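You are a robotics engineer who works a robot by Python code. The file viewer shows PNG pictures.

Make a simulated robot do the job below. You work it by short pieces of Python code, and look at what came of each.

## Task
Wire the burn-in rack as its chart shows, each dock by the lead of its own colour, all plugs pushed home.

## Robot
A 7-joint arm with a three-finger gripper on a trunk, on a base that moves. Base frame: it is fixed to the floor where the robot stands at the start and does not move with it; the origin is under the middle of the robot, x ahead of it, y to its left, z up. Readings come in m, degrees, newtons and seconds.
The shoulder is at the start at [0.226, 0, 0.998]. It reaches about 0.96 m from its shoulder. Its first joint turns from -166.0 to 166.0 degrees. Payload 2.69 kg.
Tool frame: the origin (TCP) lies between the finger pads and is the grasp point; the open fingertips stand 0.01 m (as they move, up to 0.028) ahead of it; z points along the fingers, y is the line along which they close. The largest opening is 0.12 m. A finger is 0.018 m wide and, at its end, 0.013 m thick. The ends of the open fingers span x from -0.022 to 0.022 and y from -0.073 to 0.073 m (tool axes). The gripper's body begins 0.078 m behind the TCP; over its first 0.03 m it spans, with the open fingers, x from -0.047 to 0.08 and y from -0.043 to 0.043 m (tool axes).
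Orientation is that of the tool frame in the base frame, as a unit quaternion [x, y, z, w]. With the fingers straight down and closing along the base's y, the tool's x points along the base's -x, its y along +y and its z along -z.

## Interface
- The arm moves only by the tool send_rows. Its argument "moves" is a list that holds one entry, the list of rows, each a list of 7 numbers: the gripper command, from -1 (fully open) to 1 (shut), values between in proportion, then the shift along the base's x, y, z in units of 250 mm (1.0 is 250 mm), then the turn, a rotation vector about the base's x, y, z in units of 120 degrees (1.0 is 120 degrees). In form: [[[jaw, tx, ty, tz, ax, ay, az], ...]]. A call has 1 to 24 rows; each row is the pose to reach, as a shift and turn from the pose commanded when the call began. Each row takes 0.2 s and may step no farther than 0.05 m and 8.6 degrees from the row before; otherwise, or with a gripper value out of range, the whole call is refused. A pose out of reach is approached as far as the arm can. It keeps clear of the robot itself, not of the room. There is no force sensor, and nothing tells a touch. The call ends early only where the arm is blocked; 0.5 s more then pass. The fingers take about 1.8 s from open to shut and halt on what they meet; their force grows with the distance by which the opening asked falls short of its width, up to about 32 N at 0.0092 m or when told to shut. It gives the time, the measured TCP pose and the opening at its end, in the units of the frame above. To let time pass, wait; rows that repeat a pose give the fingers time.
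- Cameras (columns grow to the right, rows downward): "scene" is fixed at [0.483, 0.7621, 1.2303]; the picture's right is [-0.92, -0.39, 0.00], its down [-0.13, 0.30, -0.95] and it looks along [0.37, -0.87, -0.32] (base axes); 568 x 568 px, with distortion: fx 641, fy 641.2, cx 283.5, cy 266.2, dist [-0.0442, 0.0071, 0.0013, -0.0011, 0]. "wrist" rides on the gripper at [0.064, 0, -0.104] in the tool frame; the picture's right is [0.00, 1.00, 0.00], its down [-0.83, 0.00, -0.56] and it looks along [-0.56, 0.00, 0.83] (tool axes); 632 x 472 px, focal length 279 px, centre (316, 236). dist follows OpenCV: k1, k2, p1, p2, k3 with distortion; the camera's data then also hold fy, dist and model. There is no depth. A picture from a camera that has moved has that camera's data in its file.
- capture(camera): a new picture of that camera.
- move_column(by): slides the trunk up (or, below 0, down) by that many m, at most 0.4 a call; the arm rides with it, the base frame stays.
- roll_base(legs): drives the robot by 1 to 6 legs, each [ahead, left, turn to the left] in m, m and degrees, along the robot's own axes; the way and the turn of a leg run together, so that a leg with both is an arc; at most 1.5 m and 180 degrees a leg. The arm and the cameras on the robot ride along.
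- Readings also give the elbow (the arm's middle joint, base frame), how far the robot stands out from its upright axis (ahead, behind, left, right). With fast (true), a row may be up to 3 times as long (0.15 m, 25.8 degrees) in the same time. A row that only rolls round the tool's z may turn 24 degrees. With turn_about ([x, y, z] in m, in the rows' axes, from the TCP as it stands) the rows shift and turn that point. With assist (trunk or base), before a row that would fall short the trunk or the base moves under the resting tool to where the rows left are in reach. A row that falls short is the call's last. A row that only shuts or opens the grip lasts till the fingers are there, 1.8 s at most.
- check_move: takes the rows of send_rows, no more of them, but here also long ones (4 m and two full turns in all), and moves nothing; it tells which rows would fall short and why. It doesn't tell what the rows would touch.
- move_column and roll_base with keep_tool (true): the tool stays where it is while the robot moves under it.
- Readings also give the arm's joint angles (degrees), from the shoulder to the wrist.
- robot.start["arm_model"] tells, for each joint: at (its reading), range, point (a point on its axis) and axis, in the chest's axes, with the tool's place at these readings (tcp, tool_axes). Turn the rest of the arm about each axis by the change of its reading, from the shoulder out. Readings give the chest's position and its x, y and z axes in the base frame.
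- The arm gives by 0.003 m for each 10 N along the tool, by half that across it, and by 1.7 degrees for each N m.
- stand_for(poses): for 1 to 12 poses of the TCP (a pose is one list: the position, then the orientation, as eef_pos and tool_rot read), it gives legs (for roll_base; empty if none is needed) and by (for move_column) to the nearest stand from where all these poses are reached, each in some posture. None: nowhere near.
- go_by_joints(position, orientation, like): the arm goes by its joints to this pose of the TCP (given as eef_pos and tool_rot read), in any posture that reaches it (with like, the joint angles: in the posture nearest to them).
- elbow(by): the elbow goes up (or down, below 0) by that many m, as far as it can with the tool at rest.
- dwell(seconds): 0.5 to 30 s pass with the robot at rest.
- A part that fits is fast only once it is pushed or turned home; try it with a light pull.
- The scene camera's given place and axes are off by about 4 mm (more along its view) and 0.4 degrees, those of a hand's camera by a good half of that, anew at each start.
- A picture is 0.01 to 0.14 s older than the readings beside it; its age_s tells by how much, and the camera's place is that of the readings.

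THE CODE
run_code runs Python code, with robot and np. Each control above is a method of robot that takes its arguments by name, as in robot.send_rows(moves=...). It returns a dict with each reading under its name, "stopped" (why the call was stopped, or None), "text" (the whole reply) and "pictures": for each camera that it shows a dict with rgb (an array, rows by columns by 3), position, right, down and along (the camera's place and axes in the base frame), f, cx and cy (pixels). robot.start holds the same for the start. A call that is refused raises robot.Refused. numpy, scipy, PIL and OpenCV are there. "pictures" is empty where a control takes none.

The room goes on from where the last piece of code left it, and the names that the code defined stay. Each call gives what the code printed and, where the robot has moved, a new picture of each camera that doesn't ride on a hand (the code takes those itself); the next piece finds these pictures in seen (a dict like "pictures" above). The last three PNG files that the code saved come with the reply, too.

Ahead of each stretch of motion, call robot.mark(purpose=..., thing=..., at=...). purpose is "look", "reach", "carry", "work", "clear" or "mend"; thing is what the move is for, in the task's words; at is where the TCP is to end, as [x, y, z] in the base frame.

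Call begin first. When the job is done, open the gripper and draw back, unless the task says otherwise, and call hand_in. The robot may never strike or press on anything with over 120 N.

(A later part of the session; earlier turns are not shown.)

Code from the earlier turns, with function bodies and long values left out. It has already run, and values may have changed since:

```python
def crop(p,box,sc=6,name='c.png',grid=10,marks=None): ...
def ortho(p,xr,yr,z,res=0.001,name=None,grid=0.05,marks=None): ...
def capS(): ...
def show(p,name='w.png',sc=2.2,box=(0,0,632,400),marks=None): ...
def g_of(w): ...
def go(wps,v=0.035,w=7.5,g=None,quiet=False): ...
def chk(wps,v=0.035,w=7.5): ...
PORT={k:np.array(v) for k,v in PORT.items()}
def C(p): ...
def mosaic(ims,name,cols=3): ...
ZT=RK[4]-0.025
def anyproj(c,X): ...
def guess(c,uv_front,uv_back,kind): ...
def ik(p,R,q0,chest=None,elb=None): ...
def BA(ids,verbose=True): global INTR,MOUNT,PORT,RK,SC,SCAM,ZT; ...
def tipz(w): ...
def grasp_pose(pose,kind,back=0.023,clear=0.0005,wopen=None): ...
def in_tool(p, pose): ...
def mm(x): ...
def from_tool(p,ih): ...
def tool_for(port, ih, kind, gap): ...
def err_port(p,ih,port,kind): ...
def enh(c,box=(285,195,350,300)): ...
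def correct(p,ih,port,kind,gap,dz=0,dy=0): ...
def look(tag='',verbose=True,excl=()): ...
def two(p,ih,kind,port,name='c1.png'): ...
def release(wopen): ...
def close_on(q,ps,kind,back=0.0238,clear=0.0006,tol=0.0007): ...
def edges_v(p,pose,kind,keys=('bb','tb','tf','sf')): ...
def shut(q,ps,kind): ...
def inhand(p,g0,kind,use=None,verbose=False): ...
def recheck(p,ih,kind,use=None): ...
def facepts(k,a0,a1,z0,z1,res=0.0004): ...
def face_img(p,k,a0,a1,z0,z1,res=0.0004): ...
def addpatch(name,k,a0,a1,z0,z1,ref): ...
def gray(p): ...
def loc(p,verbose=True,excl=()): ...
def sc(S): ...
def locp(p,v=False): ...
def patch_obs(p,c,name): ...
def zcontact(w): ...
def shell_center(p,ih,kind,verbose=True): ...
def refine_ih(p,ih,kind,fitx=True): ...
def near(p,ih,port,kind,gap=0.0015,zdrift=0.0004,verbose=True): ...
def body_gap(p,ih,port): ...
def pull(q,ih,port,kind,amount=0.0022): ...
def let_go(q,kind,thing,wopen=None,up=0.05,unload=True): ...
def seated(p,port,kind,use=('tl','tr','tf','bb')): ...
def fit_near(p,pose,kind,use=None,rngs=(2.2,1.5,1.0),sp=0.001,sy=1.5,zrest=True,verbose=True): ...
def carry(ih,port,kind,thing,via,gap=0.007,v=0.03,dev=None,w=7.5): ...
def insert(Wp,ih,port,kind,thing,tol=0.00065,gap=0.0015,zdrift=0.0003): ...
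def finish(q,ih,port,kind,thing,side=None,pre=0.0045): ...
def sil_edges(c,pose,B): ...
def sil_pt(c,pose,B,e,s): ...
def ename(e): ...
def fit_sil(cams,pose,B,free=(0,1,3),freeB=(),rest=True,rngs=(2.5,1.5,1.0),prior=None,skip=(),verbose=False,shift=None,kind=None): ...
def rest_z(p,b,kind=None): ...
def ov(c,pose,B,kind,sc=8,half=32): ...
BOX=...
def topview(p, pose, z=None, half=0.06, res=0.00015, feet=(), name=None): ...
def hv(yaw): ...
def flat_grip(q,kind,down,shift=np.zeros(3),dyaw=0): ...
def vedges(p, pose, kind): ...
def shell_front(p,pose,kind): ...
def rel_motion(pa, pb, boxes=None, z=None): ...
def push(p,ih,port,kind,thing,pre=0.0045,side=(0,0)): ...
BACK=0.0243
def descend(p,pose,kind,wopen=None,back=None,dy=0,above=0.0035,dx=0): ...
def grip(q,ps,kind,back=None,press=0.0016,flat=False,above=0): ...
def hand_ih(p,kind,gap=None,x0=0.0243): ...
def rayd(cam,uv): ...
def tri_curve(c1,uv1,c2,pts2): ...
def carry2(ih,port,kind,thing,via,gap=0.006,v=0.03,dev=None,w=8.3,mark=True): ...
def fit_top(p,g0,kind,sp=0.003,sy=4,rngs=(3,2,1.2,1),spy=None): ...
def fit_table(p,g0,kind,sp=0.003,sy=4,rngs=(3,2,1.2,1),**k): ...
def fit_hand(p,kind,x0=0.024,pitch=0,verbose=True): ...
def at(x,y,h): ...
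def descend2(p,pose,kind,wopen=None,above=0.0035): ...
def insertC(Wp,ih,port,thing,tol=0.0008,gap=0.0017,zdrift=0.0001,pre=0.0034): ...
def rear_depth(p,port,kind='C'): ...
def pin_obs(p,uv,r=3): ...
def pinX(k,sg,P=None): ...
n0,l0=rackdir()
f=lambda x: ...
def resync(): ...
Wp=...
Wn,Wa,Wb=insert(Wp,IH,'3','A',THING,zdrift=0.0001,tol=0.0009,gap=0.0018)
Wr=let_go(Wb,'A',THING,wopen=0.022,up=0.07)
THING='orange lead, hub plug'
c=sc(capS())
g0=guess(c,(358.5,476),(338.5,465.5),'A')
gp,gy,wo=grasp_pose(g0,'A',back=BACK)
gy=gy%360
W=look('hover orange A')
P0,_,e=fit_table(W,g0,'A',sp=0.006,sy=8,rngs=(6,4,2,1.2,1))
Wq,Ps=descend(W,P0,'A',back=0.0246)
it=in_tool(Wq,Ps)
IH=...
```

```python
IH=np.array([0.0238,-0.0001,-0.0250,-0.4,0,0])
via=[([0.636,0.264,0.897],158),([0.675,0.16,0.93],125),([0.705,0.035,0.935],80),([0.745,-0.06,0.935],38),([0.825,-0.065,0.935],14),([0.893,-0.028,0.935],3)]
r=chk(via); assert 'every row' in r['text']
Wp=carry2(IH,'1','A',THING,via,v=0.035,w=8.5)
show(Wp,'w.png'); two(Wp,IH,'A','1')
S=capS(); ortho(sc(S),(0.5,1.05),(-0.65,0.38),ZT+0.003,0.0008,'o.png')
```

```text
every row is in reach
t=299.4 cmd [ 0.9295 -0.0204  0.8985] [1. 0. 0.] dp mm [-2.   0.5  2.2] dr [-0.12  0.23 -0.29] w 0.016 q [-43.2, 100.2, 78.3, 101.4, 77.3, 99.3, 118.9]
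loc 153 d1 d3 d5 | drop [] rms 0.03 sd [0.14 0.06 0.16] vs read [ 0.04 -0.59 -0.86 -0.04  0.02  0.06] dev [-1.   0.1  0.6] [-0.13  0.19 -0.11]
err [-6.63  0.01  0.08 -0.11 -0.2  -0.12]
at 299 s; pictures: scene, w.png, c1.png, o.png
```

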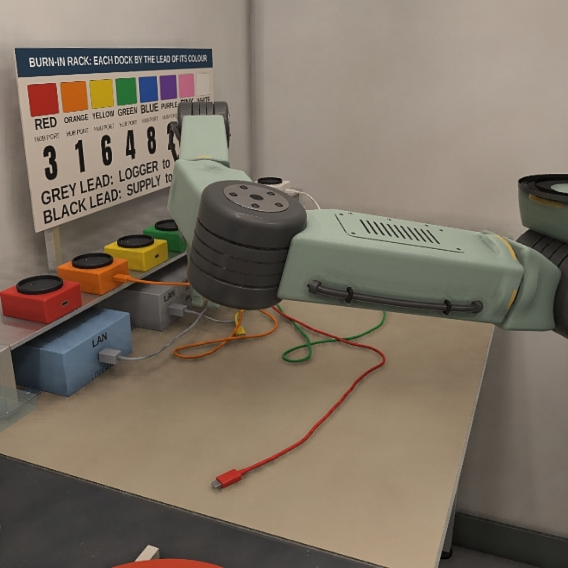

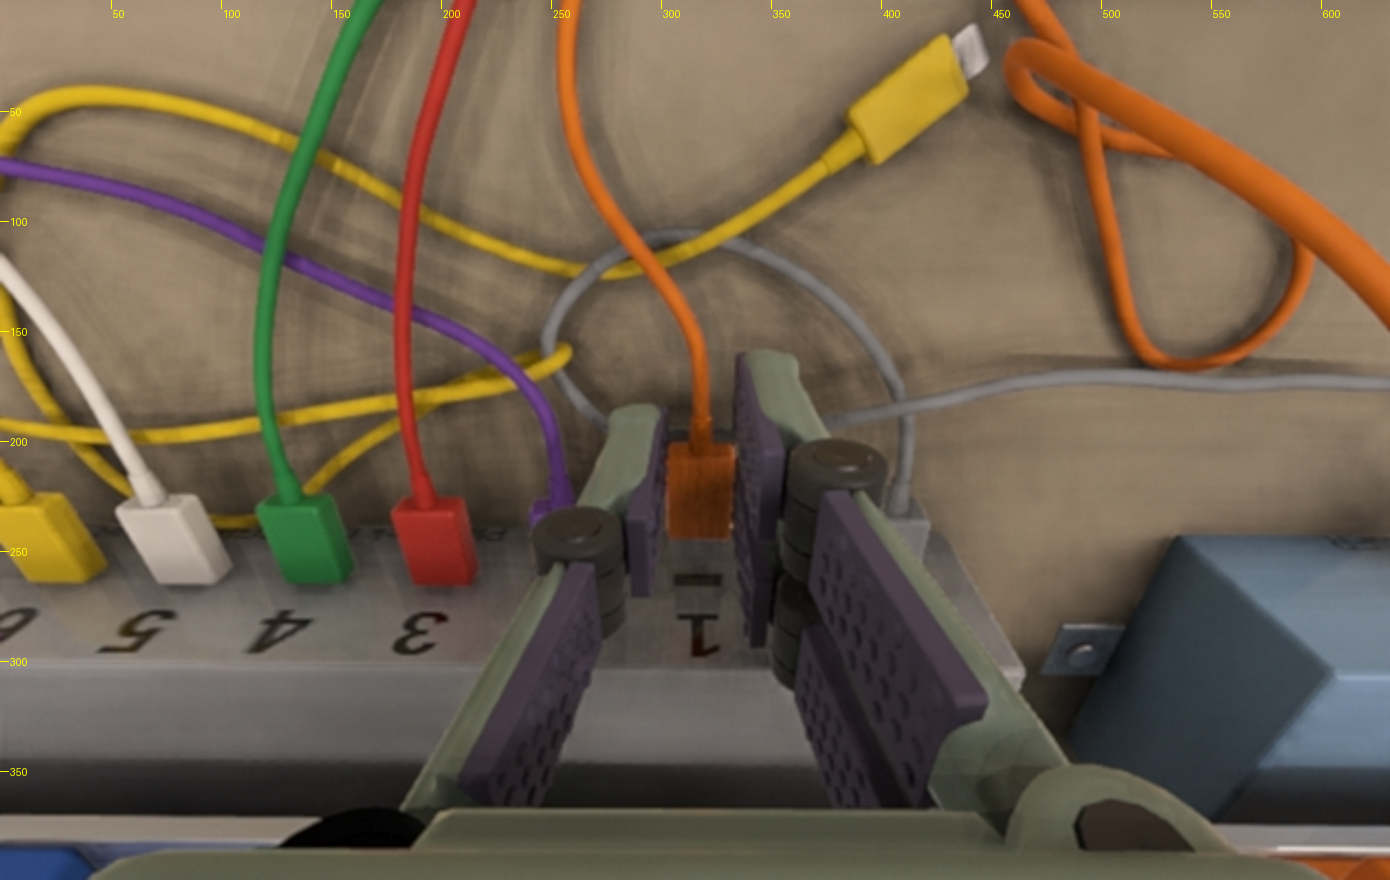

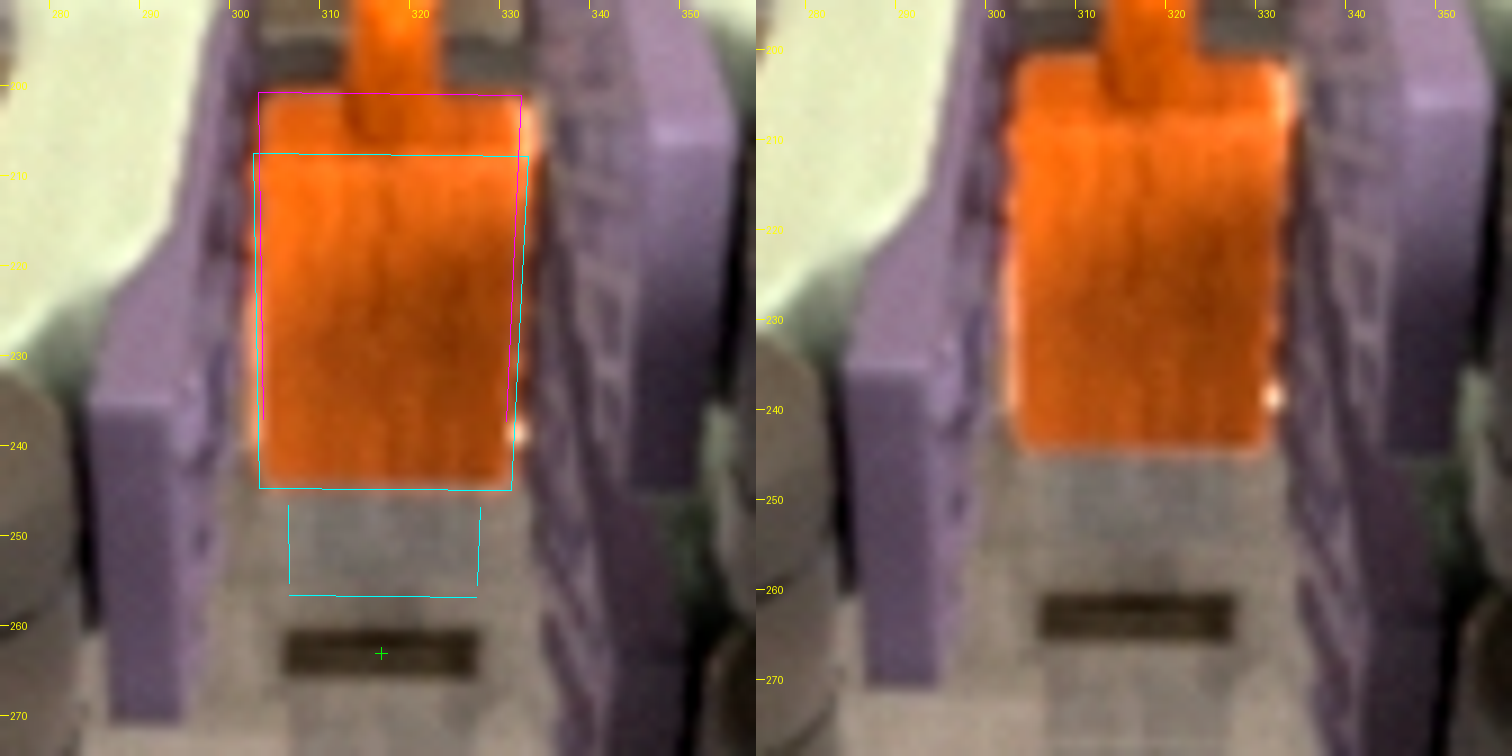

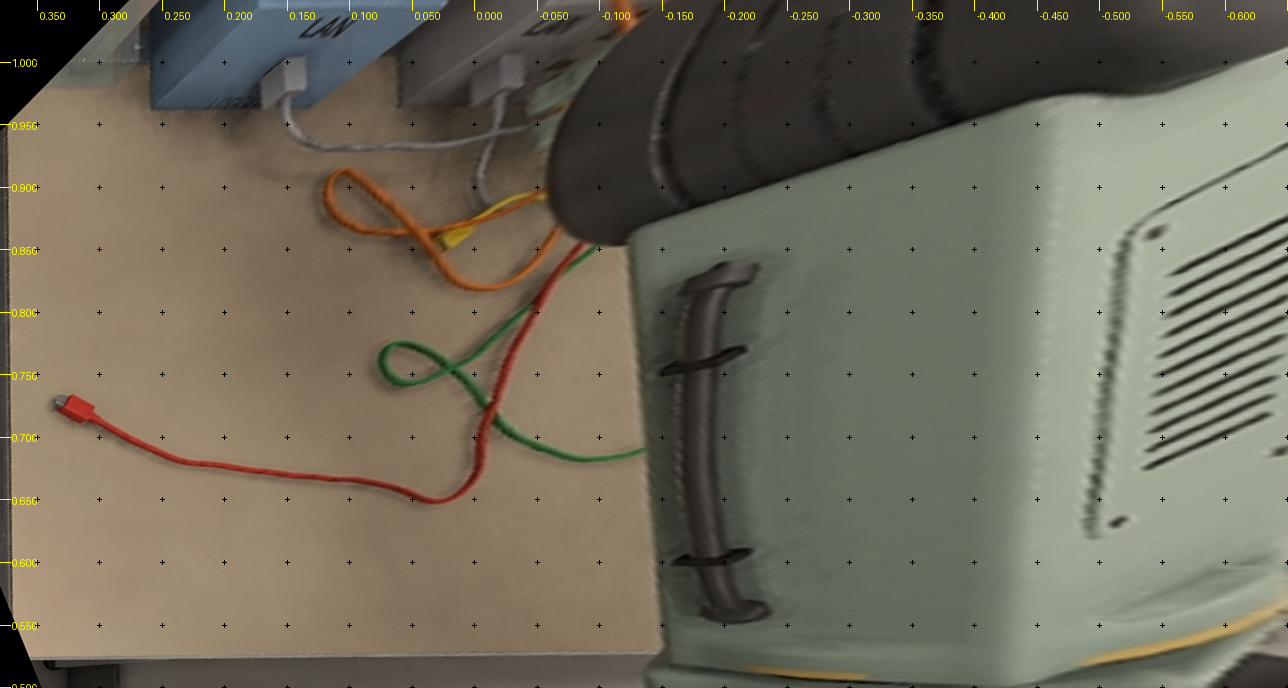

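```python
Wn,Wa,Wb=insert(Wp,IH,'1','A',THING,zdrift=0.0001,tol=0.0009,gap=0.0018)
```

```text
t=300.3 cmd [ 0.9343 -0.0204  0.8983] [1. 0. 0.] dp mm [-1.3  0.1  0.2] dr [-0.23  0.11 -0.17] w 0.016 q [-42.8, 100.2, 78.5, 100.4, 77.5, 99.3, 119.5]
loc 154 d1 d3 d5 | drop [] rms 0.05 sd [0.14 0.06 0.15] vs read [ 0.26  0.08  0.25  0.01 -0.01 -0.08] dev [-0.8  0.4  0.6] [-0.13  0.12 -0.13]
err [-1.55  0.29 -0.07 -0.13 -0.12 -0.13]
t=302.0 cmd [ 0.9499 -0.0205  0.8984] [1. 0. 0.] dp mm [-5.2 -0.5  2.7] dr [-0.01  1.03 -0.29] w 0.016 q [-41.2, 100.2, 79.1, 97.0, 77.5, 99.9, 121.4]
loc 155 d1 d3 d5 LANL | drop [] rms 0.08 sd [0.06 0.05 0.08] vs read [-0.3   0.02 -0.44 -0.13  0.01 -0.02] dev [-5.2  0.2  1.2] [-0.11  1.02 -0.16]
body gap 0.28 mm slip -0.44 err [ 9.21 -0.17  0.1  -0.16 -1.02 -0.1 ]
t=302.9 cmd [ 0.9424 -0.0206  0.8984] [1. 0. 0.] dp mm [ 1.8 -0.4  2.2] dr [-0.11 -0.12 -0.17] w 0.016 q [-42.0, 100.2, 78.8, 98.5, 78.1, 99.2, 120.6]
loc 156 d3 d5 LANL | drop ['d1'] rms 0.06 sd [0.06 0.06 0.08] vs read [-0.24  0.62 -0.36 -0.1   0.01  0.02] dev [1.6 0.3 0.7] [-0.21 -0.17 -0.  ]
after pull: body gap 0.38 mm err [ 9.12 -0.17  0.26 -0.    0.17 -0.21]
at 303 s; pictures: scene, c1.png
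```

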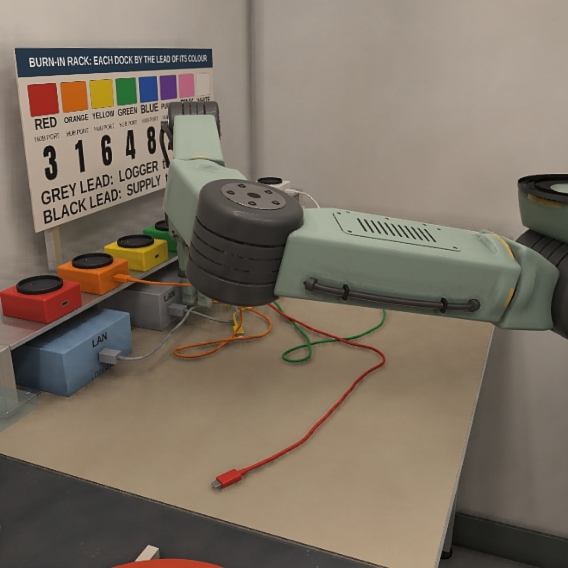

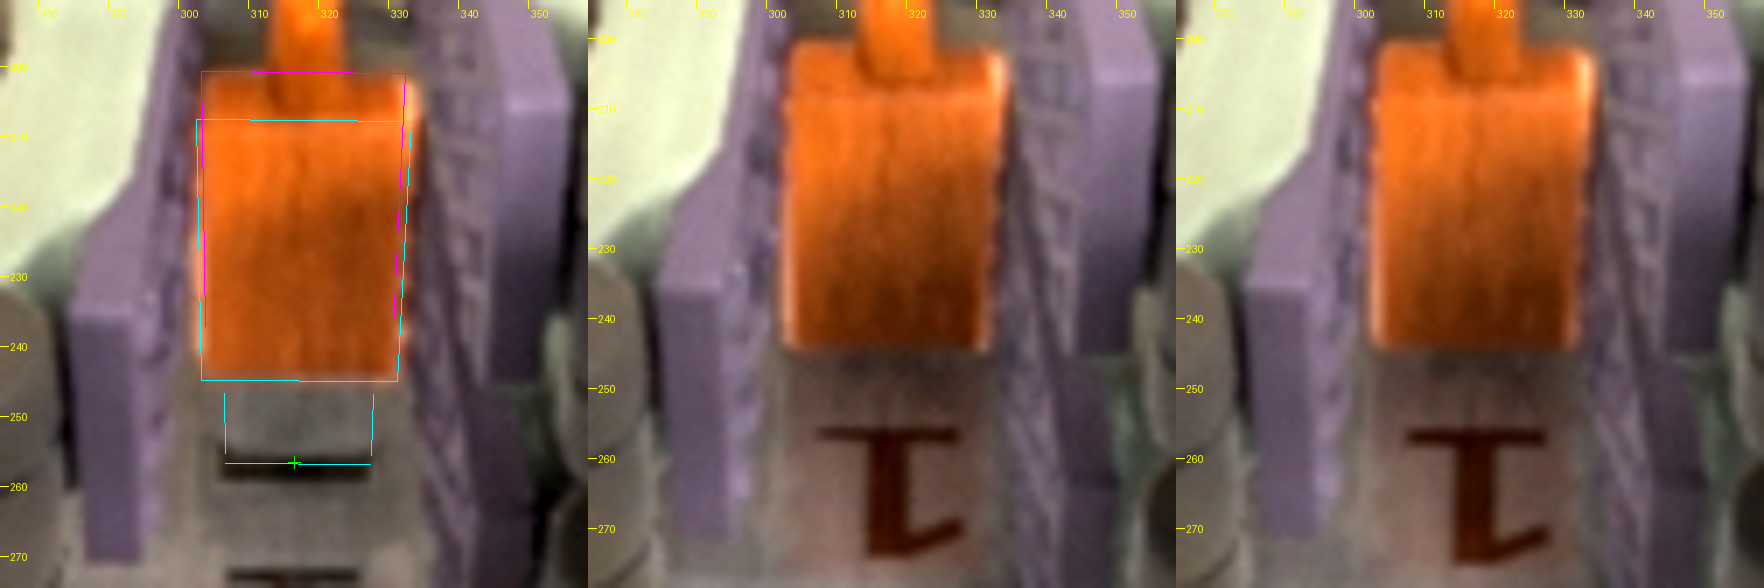

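```python
Wr=let_go(Wb,'A',THING,wopen=0.022,up=0.07); seated(Wr,'1','A'); show(Wr,'w.png')
S=capS(); crop(enh(sc(S)),(110,255,330,385),6,'c1.png')
ortho(C(Wr),(0.80,1.0),(-0.12,0.16),ZT+0.004,0.00028,'o.png',grid=0.02)
```

```text
loc 157 blue d1 d3 d5 d6 logA logN | drop ['d7'] rms 0.12 sd [0.08 0.08 0.07] vs read [-0.09 -0.07  0.13  0.03  0.04 -0.01] dev [-0.2 -1.8  0. ] [-0.15 -0.2  -0.04]
   [(0, 'tl', 0.38), (0, 'tl', 0.34), (0, 'tr', -0.38), (0, 'tr', -0.34), (0, 'tf', 0.1), (0, 'bb', -0.09)]
1 seated gap 0.31 side 0.11 yaw 0.4 e 0.30
at 305 s; pictures: scene, w.png, c1.png, o.png
```

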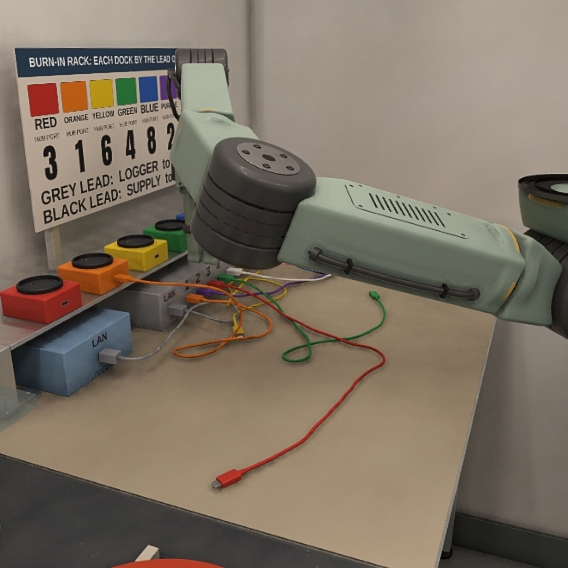

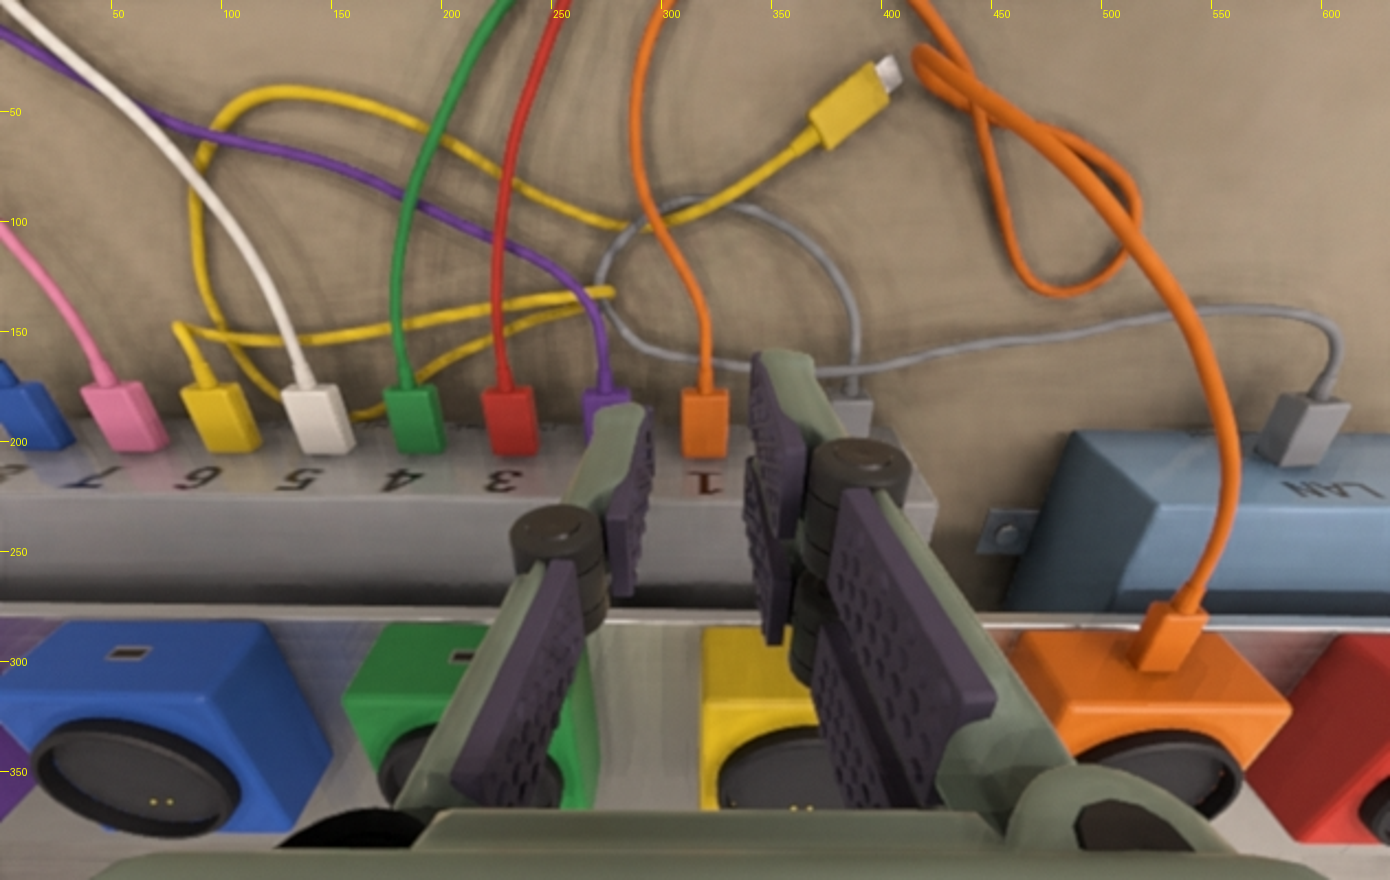

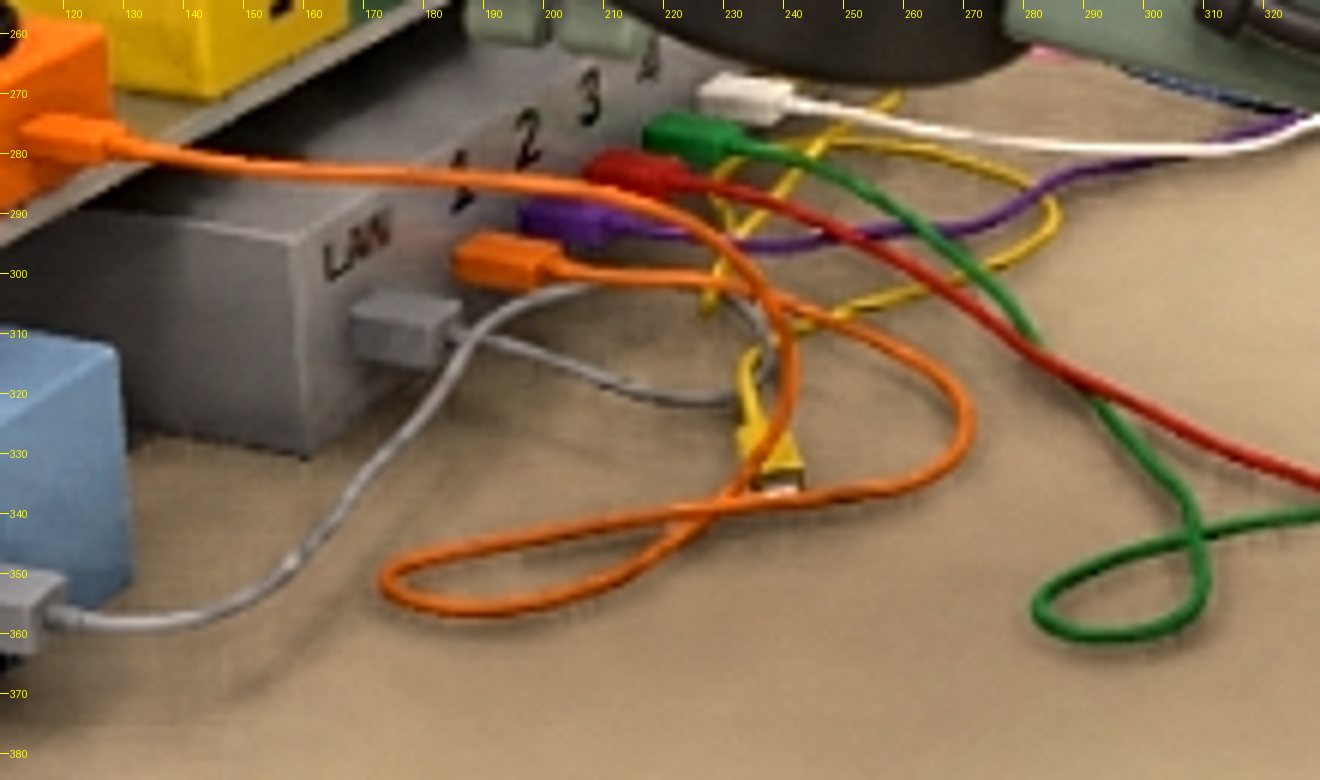

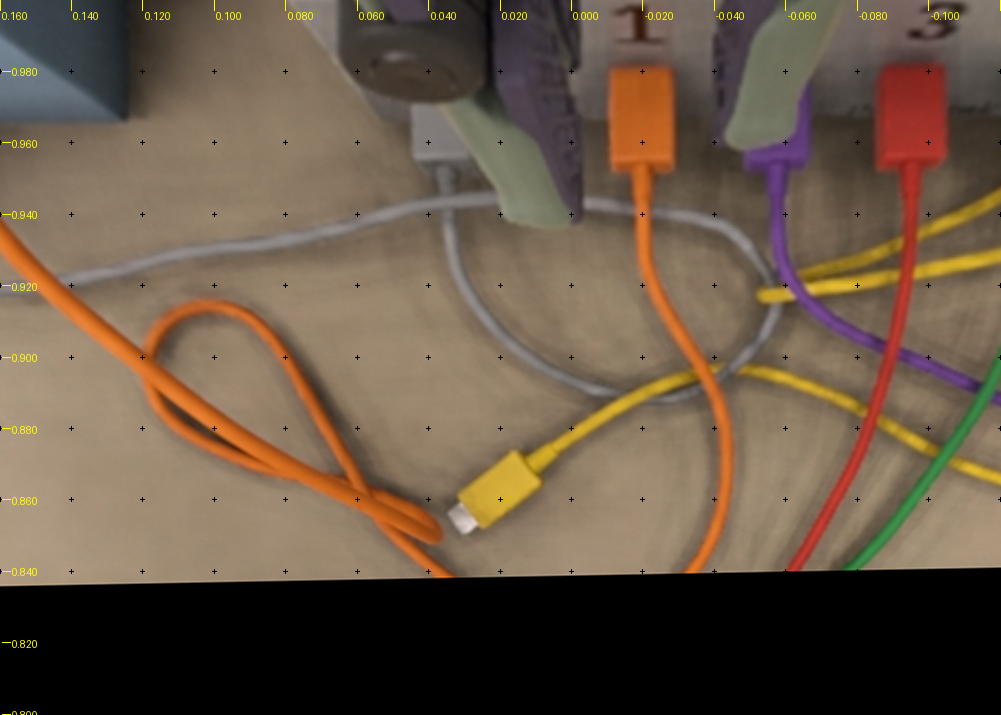

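```python
THING='yellow lead, dock plug'
g0=guess(C(Wr),(399.5,36),(372,60),'C'); print(g0)
g0,_,e=fit_table(Wr,g0,'C',sp=0.003,sy=5); print(g0,e); gp,gy,wo=grasp_pose(g0,'C',back=BACK); gy=gy%360
robot.mark(purpose='reach',thing=THING,at=list(map(float,gp)))
go([([0.90,-0.015,0.972],35),([0.878,-0.003,0.96],90),(gp+[0,0,0.052],gy)],g=g_of(0.0215),v=0.035,w=8.5)
W=look('hover yellow C'); show(W,'w.png')
P0,_,e=fit_table(W,g0,'C',sp=0.003,sy=5,rngs=(4,2,1.2,1)); print(P0,e)
mosaic([ov(enh(C(W)),P0,BOX['C'],'C',8,42),topview(W,P0,feet=[(0,0,0.0215)],res=0.00018)],'c1.png',2)
```

```text
len 0.0205
[  0.8564   0.0277   0.8519 130.015    0.       0.    ]
   0x:RT=0.55 0x:RT=0.90 0x:LD=-0.80 0x:LD=-0.40 0y:BD=0.92 0y:FT=-0.03 0y:FT=-0.04 sd [0.36 0.27 1.93] shift [[0.0, 0.0]]
[  0.8572   0.0285   0.8519 126.185    0.       0.    ] 0.628061981121937
t=308.8 cmd [0.8715 0.0089 0.9291] [126.2   0.    0. ] dp mm [1.2 0.4 0.8] dr [ 0.15 -0.21 -0.08] w 0.0223 q [-54.5, 111.8, 78.4, 111.8, 65.7, 92.1, -6.1]
loc 158 LANL LANA LANN | drop [] rms 0.13 sd [0.18 0.22 0.39] vs read [ 0.85 -0.05 -0.49 -0.07  0.01  0.04] dev [ 1.1  0.3 -0.4] [ 0.09 -0.15  0.07]
   0x:RT=0.09 0x:RT=-0.14 0x:LT=-0.02 0x:LT=0.06 0y:BD=0.07 0y:BD=0.33 0y:FT=-0.33 0y:FT=-0.02 sd [0.17 0.15 0.92] shift [[0.0, 0.0]]
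[  0.8566   0.0287   0.8519 126.8407   0.       0.    ] 0.17840614337905494
at 309 s; pictures: scene, w.png, c1.png
```

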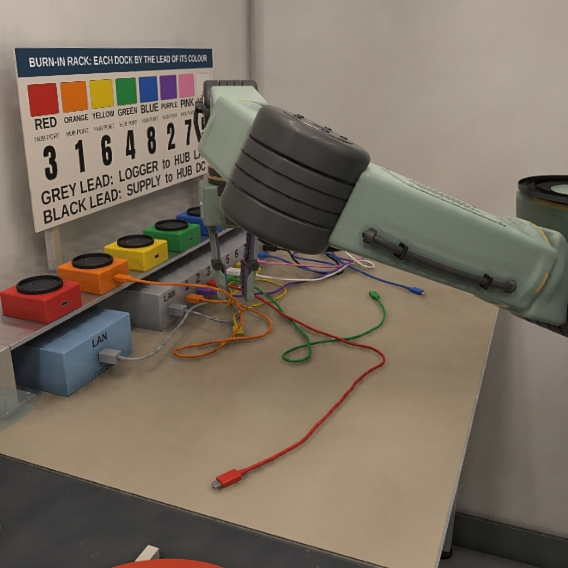

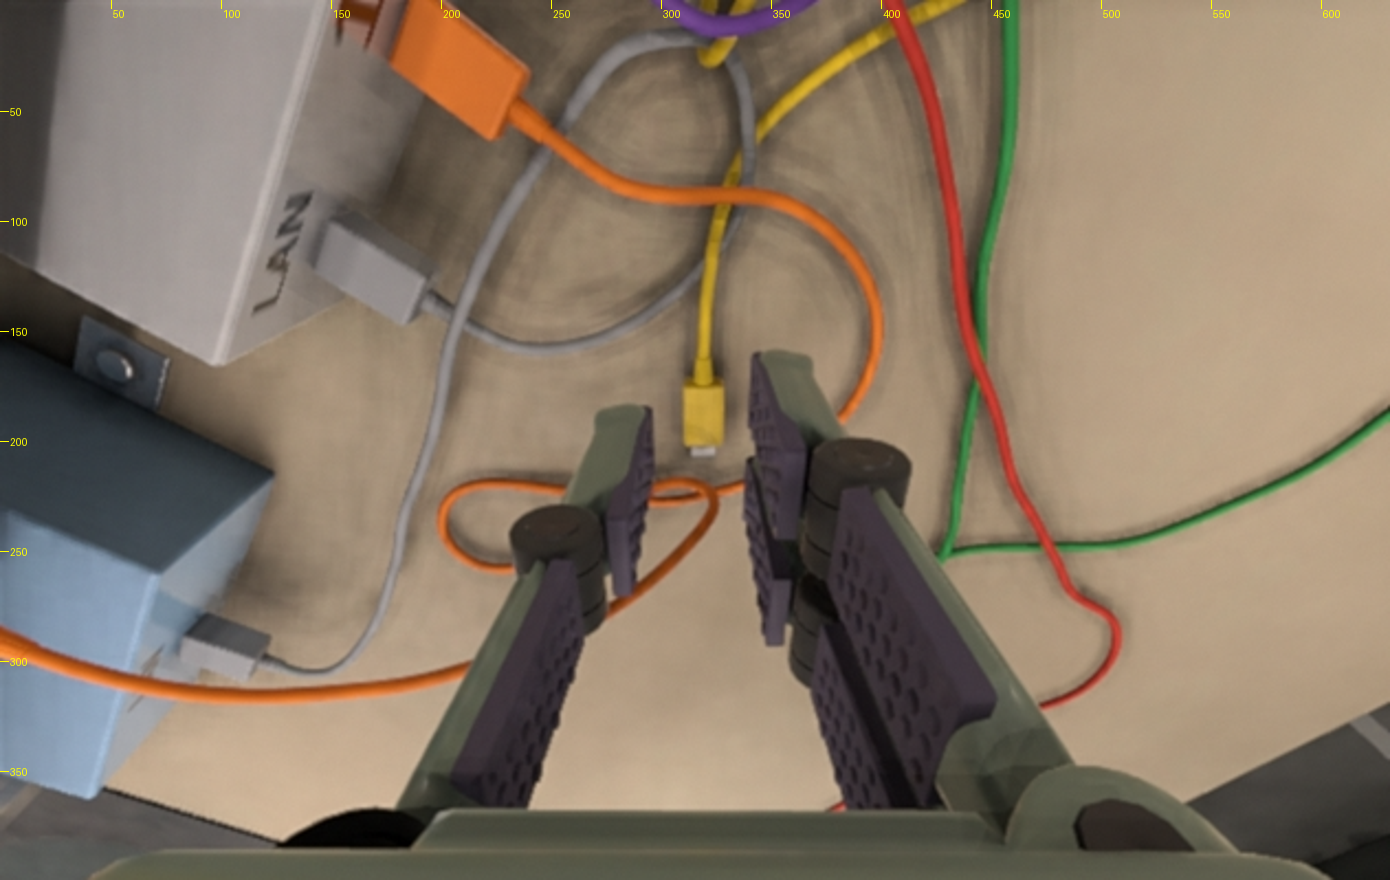

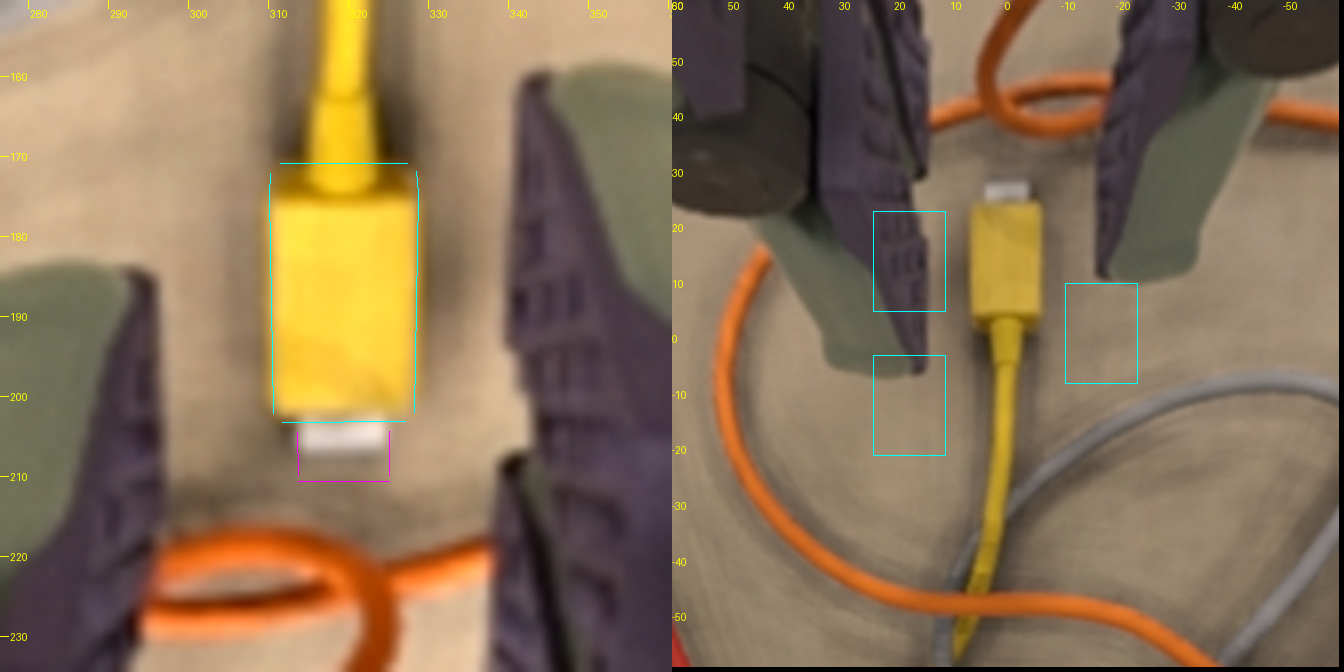

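```python
Wq,Ps=descend(W,P0,'C',back=0.0248)
it=in_tool(Wq,Ps)
if abs(it[1])<0.003 and abs(it[3])<6 and abs(it[0]-BACK)<0.004:
    if abs(it[3])<3: Ps[3]-=it[3]
    Wg,IH0=grip(Wq,Ps,'C',flat=True,back=0.0248); IH=hand_ih(Wg,'C',0.0003)
else: show(Wq,'w.png')
```

```text
t=309.8 cmd [0.8704 0.0085 0.8815] [126.8   0.    0. ] dp mm [-1.1  0.5  0.8] dr [-0.05 -0.1  -0.18] w 0.0223 q [-54.4, 109.0, 83.1, 115.1, 70.1, 88.0, -8.2]
loc 159 LANL LANA LANN | drop [] rms 0.11 sd [0.16 0.19 0.28] vs read [ 1.64 -0.34 -0.2  -0.12  0.02  0.1 ] dev [ 0.4 -0.2  0.6] [-0.09 -0.07 -0.01]
   0x:RT=-0.05 0x:RT=0.25 0x:LT=0.08 0x:LT=-0.22 0y:BD=0.12 0y:BD=0.10 0y:FT=-0.65 0z:BR=-0.29 0z:BL=0.06 sd [0.17 0.14 0.68] shift [[0.0, 0.0]]
plug in tool [ 24.9   -0.93 -30.1   -0.22   0.12  -0.  ] e 0.27 above contact 4.5 mm
t=312.1 cmd [0.8711 0.0091 0.8739] [126.8   0.    0. ] dp mm [-1.2 -0.3  3.6] dr [-0.05 -0.1  -0.18] w 0.013 q [-54.3, 108.6, 83.7, 115.2, 70.6, 87.6, -8.2]
loc 160 LANN | drop [] rms 0.00 sd [0.26 0.31 0.4 ] vs read [ 0.44  0.13  0.38  0.   -0.02  0.01] dev [-0.1 -0.2  3.5] [ 0.05 -0.08 -0.09]
tip gap 0.47 by reading before: 5.14, commanded down 6.74
   0x:RT=0.24 0x:RT=-0.22 0x:LT=-0.19 0x:LT=0.19 0y:BD=-0.21 0y:BD=-0.63 0y:FT=0.39 0y:FT=0.38 sd [0.18 0.2  0.96] shift [[0.0, 0.0]]
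in hand [ 24.24  -0.32 -25.53  -1.3    0.     0.09] e 0.34
edges {'bb': array([204.76,  26.85]), 'tb': array([212.22,  28.92]), 'tf': array([243.47,  83.31])}
   0x:RT=0.26 0x:RT=-0.21 0x:LT=-0.20 0x:LT=0.16 0y:BD=-0.24 0y:BD=-0.69 0y:FT=0.40 0y:FT=0.39 sd [0.18 0.2  0.95] shift [[0.0, 0.0]]
in hand [ 24.12  -0.3  -25.36  -1.22   0.     0.09] e 0.36
shell centre y -0.24 mm at x 27.8, width 8.00, strength 183
ih [ 23.77  -0.25 -25.36  -0.87   0.     0.  ]
at 312 s; pictures: scene, g.png
```

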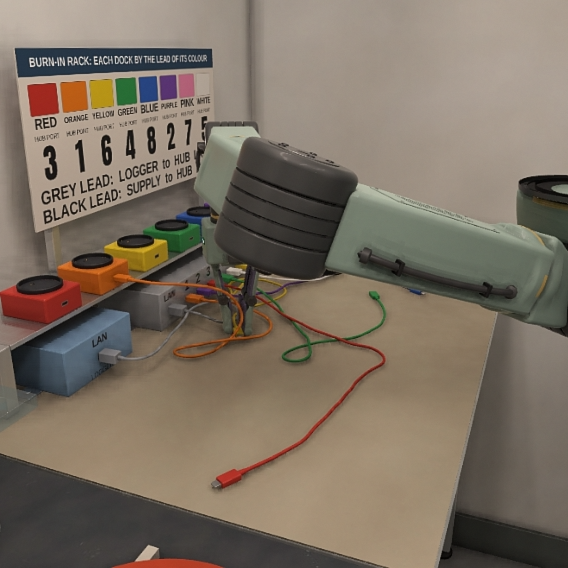

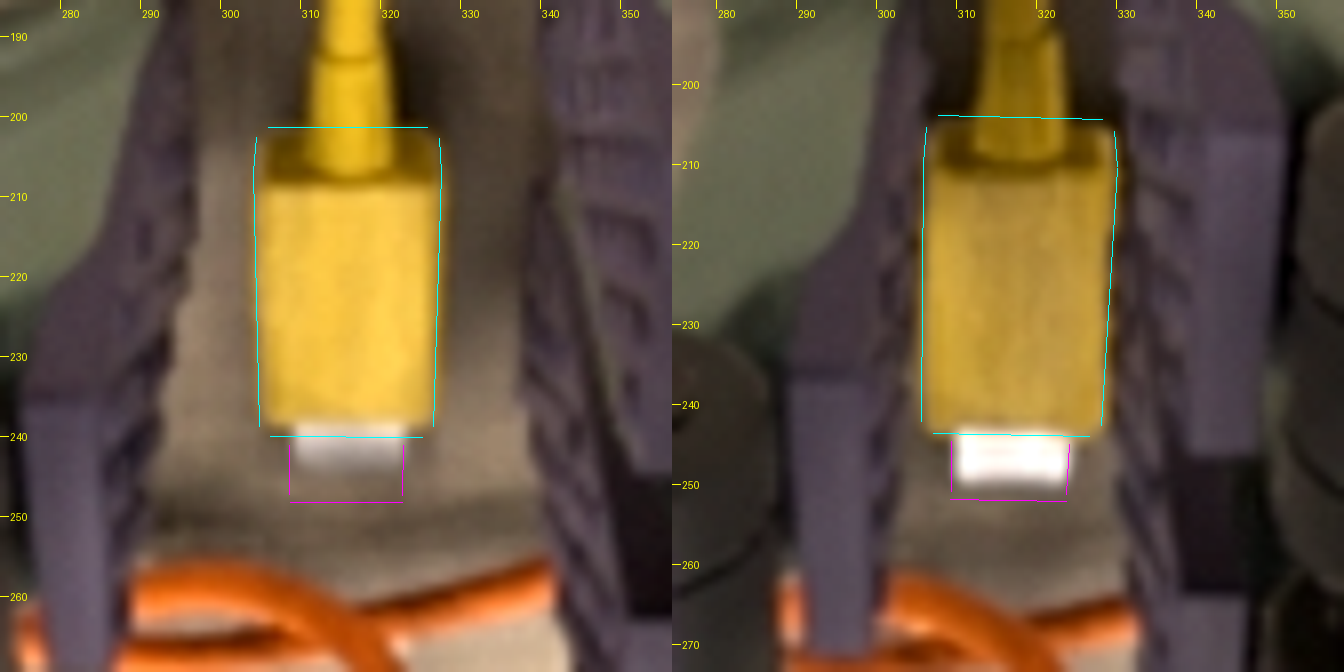

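```python
IH=np.array([0.0238,-0.00018,-0.0254,-0.6,0,0])
Wp=carry(IH,'yellow','C',THING,[([0.877,0.001,0.90],118),([0.886,-0.003,0.945],82),([0.905,0.005,0.972],35),([0.93,0.0105,0.974],4)],w=8.5,gap=0.006,v=0.02)
show(Wp,'w.png'); two(Wp,IH,'C','yellow')
S=capS(); crop(enh(sc(S)),(110,225,330,385),6,'c2.png')
```

```text
t=317.2 cmd [0.9619 0.011  0.9703] [1.2 0.  0. ] dp mm [-0.2 -1.   1.1] dr [ 0.11  0.   -0.03] w 0.013 q [-42.2, 105.7, 74.6, 89.5, 73.9, 105.0, 127.1]
loc 161 yellow d1 d2 d3 logL logA logN pye-1 pye+1 pgr-1 pgr+1 | drop [] rms 0.07 sd [0.08 0.05 0.05] vs read [-0.31  0.39 -0.22 -0.1   0.1   0.04] dev [ 0.2 -0.3  0. ] [0.02 0.07 0.19]
err [-5.38 -0.23 -0.84  0.19 -0.07  0.02]
at 317 s; pictures: scene, w.png, c1.png, c2.png
```

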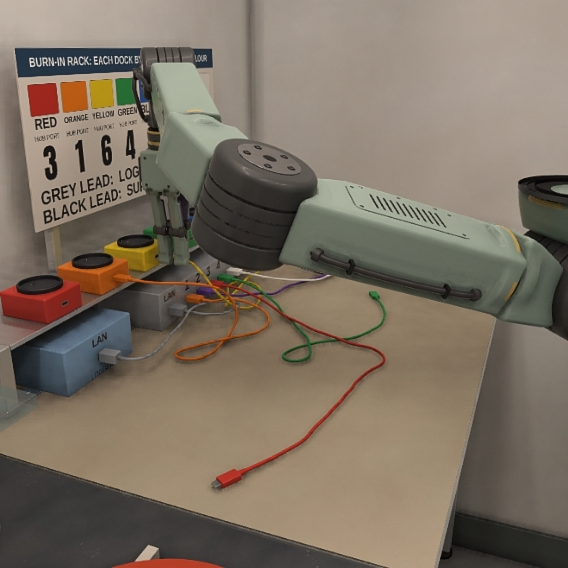

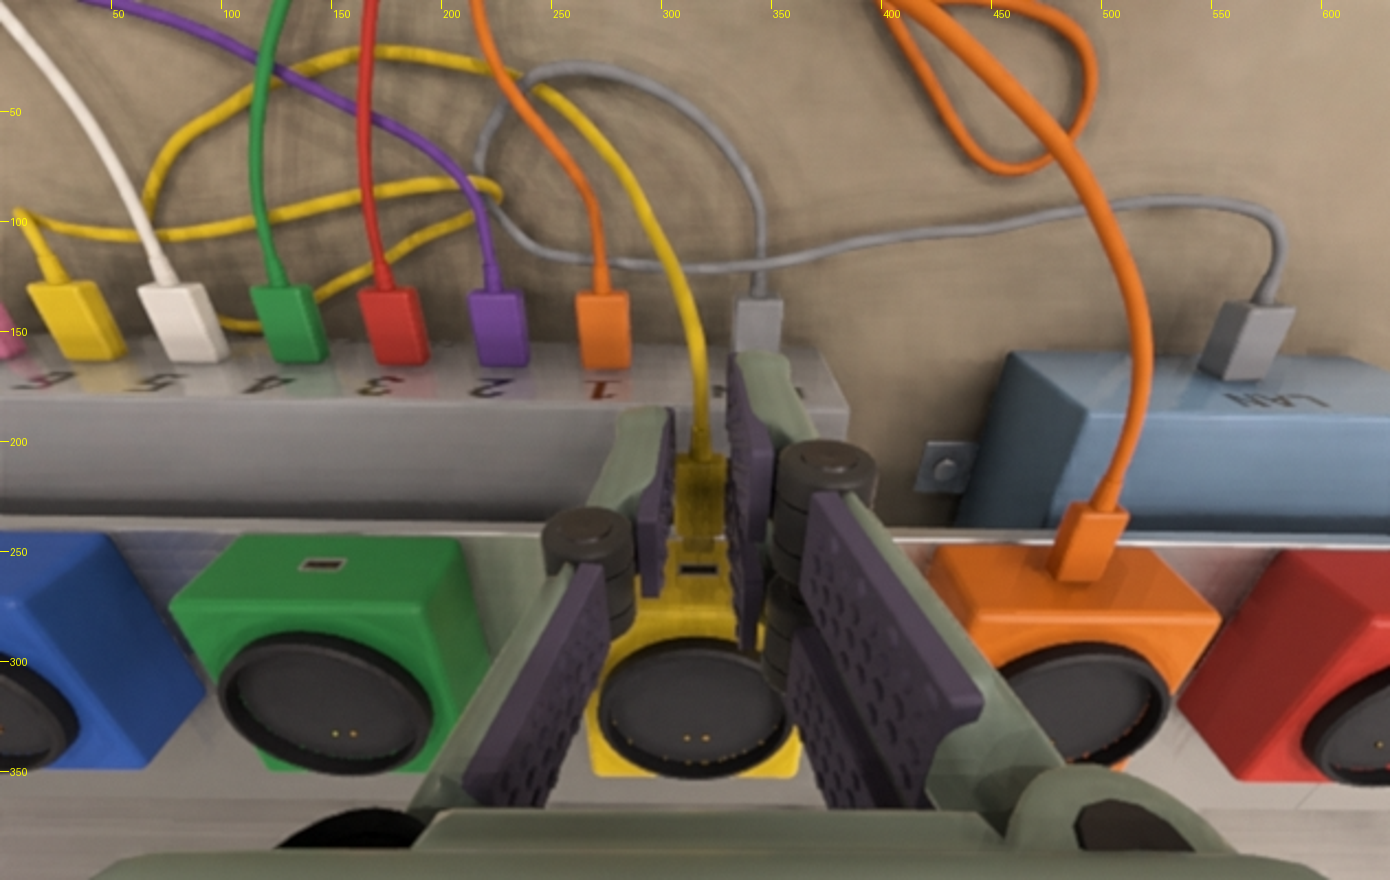

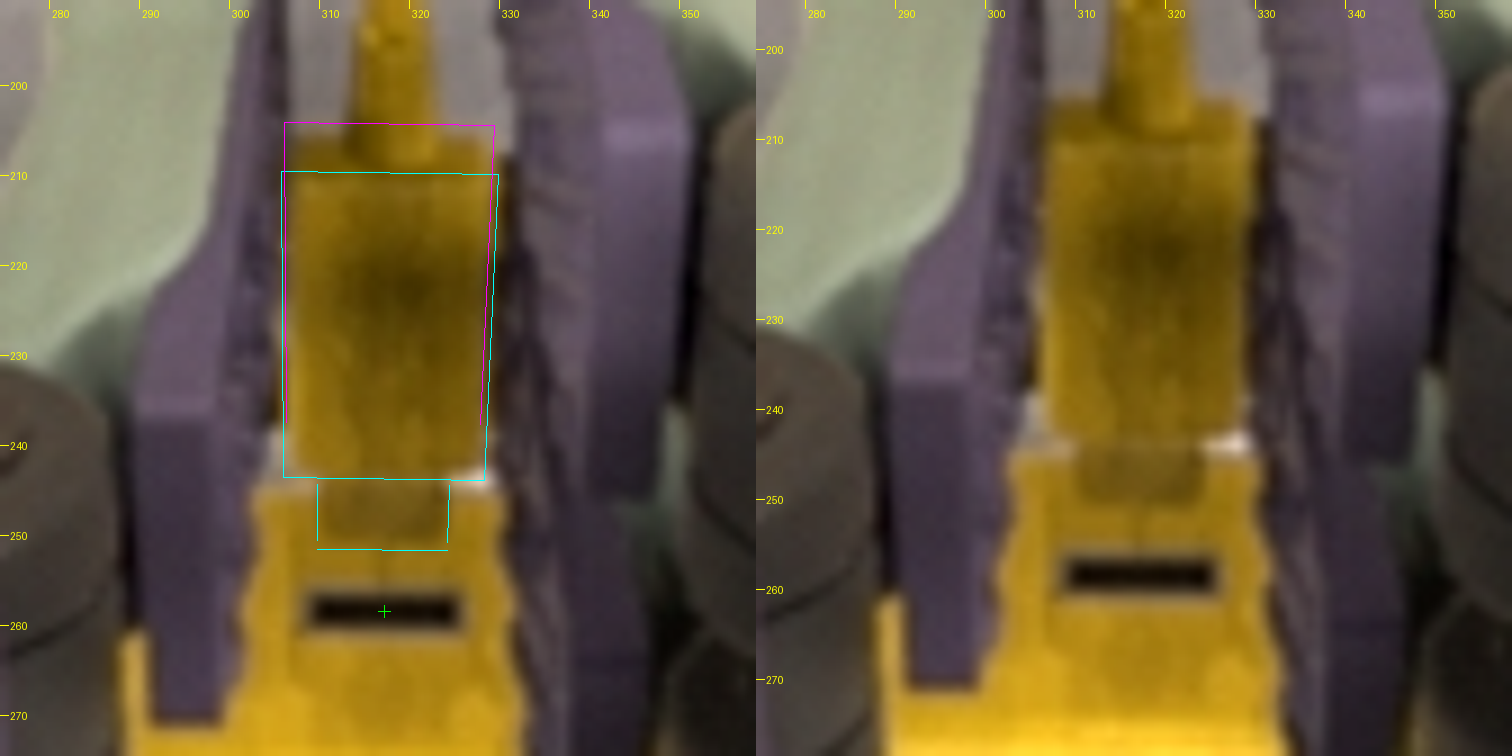

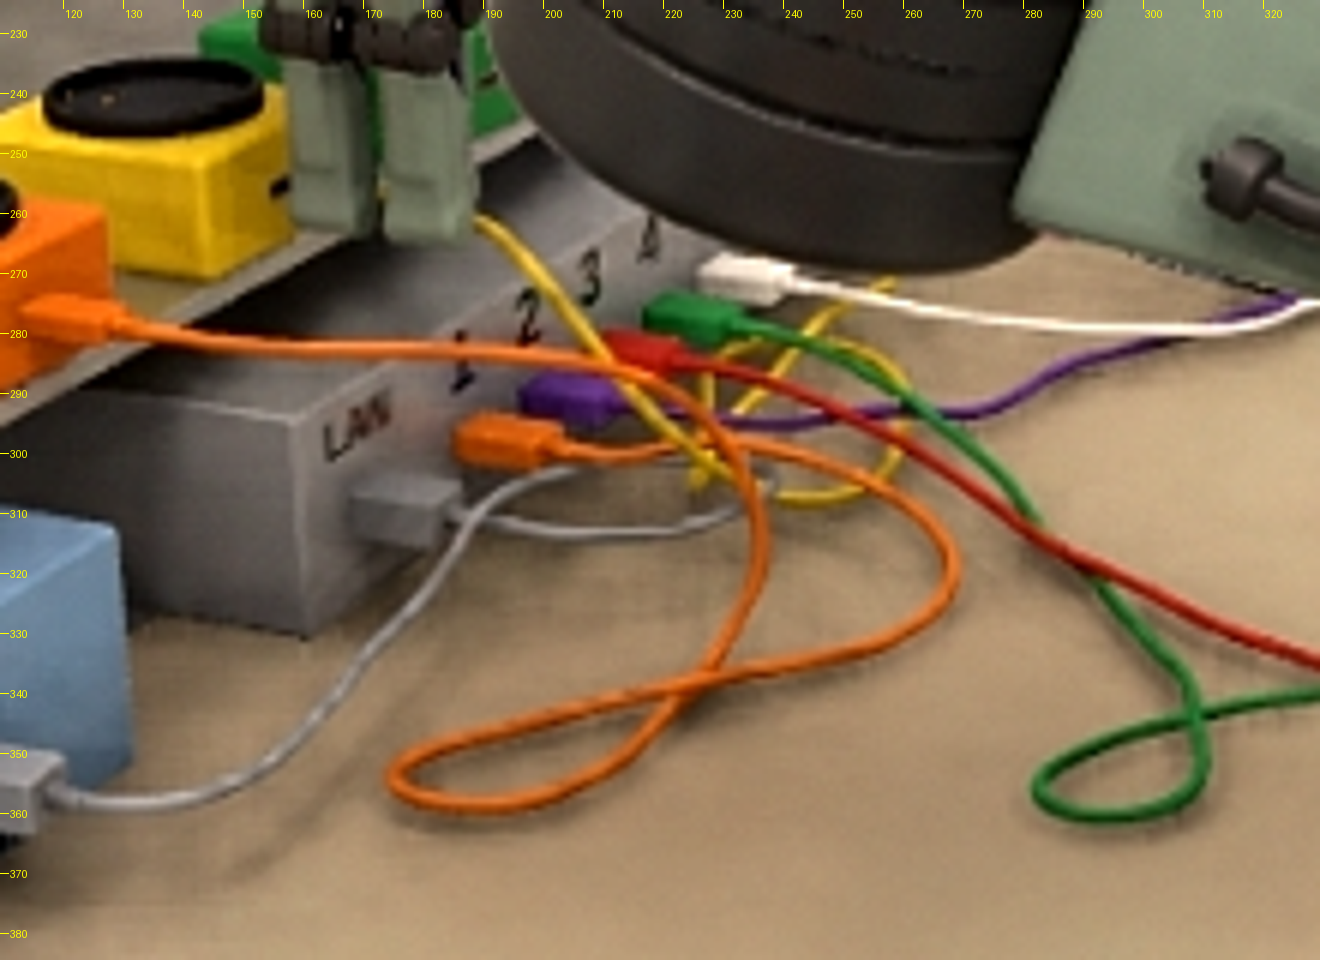

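```python
Wn,Wa,Wb=insertC(Wp,IH,'yellow',THING,gap=0.0013,zdrift=0.0001,pre=0.0036)
for p in (Wa,Wb):
    if p is not None: print('tcp to port',round(-(p['tp']-PORT['yellow'])@n0*1000,2))
```

```text
t=318.1 cmd [0.966  0.0112 0.971 ] [1.2 0.  0. ] dp mm [ 0.3 -0.5  0.7] dr [ 0.11  0.   -0.03] w 0.013 q [-41.6, 105.8, 74.8, 88.3, 74.1, 105.2, 127.8]
loc 162 d1 d3 logL logA logN LANL pye-1 pye+1 pgr-1 pgr+1 | drop [] rms 0.13 sd [0.1  0.07 0.07] vs read [-0.56  0.42  0.22 -0.08  0.04  0.05] dev [ 0.3 -0.2  0.5] [0.03 0.03 0.17]
err [-1.13  0.09  0.46  0.17 -0.03  0.03]
t=319.6 cmd [0.9775 0.0113 0.9707] [1.2 0.  0. ] dp mm [-3.4  0.2  2.1] dr [ 0.11  0.46 -0.14] w 0.013 q [-40.4, 105.8, 75.4, 85.8, 74.3, 105.6, 129.2]
loc 163 green d1 d3 LANL por-1 por+1 pye-1 pye+1 pgr+1 | drop [] rms 0.12 sd [0.07 0.09 0.07] vs read [-0.15 -0.01 -0.41 -0.02  0.02  0.06] dev [-3.7 -0.1  1.2] [0.07 0.51 0.11]
body gap 0.57 mm slip -0.23 err [ 6.23  0.19  0.52  0.11 -0.51  0.07]
t=320.5 cmd [0.9717 0.0112 0.9707] [1.2 0.  0. ] dp mm [2.  0.3 1.6] dr [ 0.   -0.46  0.2 ] w 0.013 q [-41.1, 105.8, 75.0, 87.2, 74.8, 104.9, 128.5]
loc 164 green d1 d3 logN LANL por-1 por+1 pye-1 pye+1 pgr+1 | drop ['pgr-1'] rms 0.18 sd [0.08 0.08 0.06] vs read [-0.9  -0.4  -0.32 -0.08 -0.12 -0.08] dev [ 1.6 -0.1  0.7] [-0.04 -0.64  0.2 ]
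after pull: body gap 0.66 mm err [ 6.13  0.18  0.6   0.2   0.64 -0.05]
tcp to port 24.15
tcp to port 24.75
at 321 s; pictures: scene, c2.png, c1.png
```

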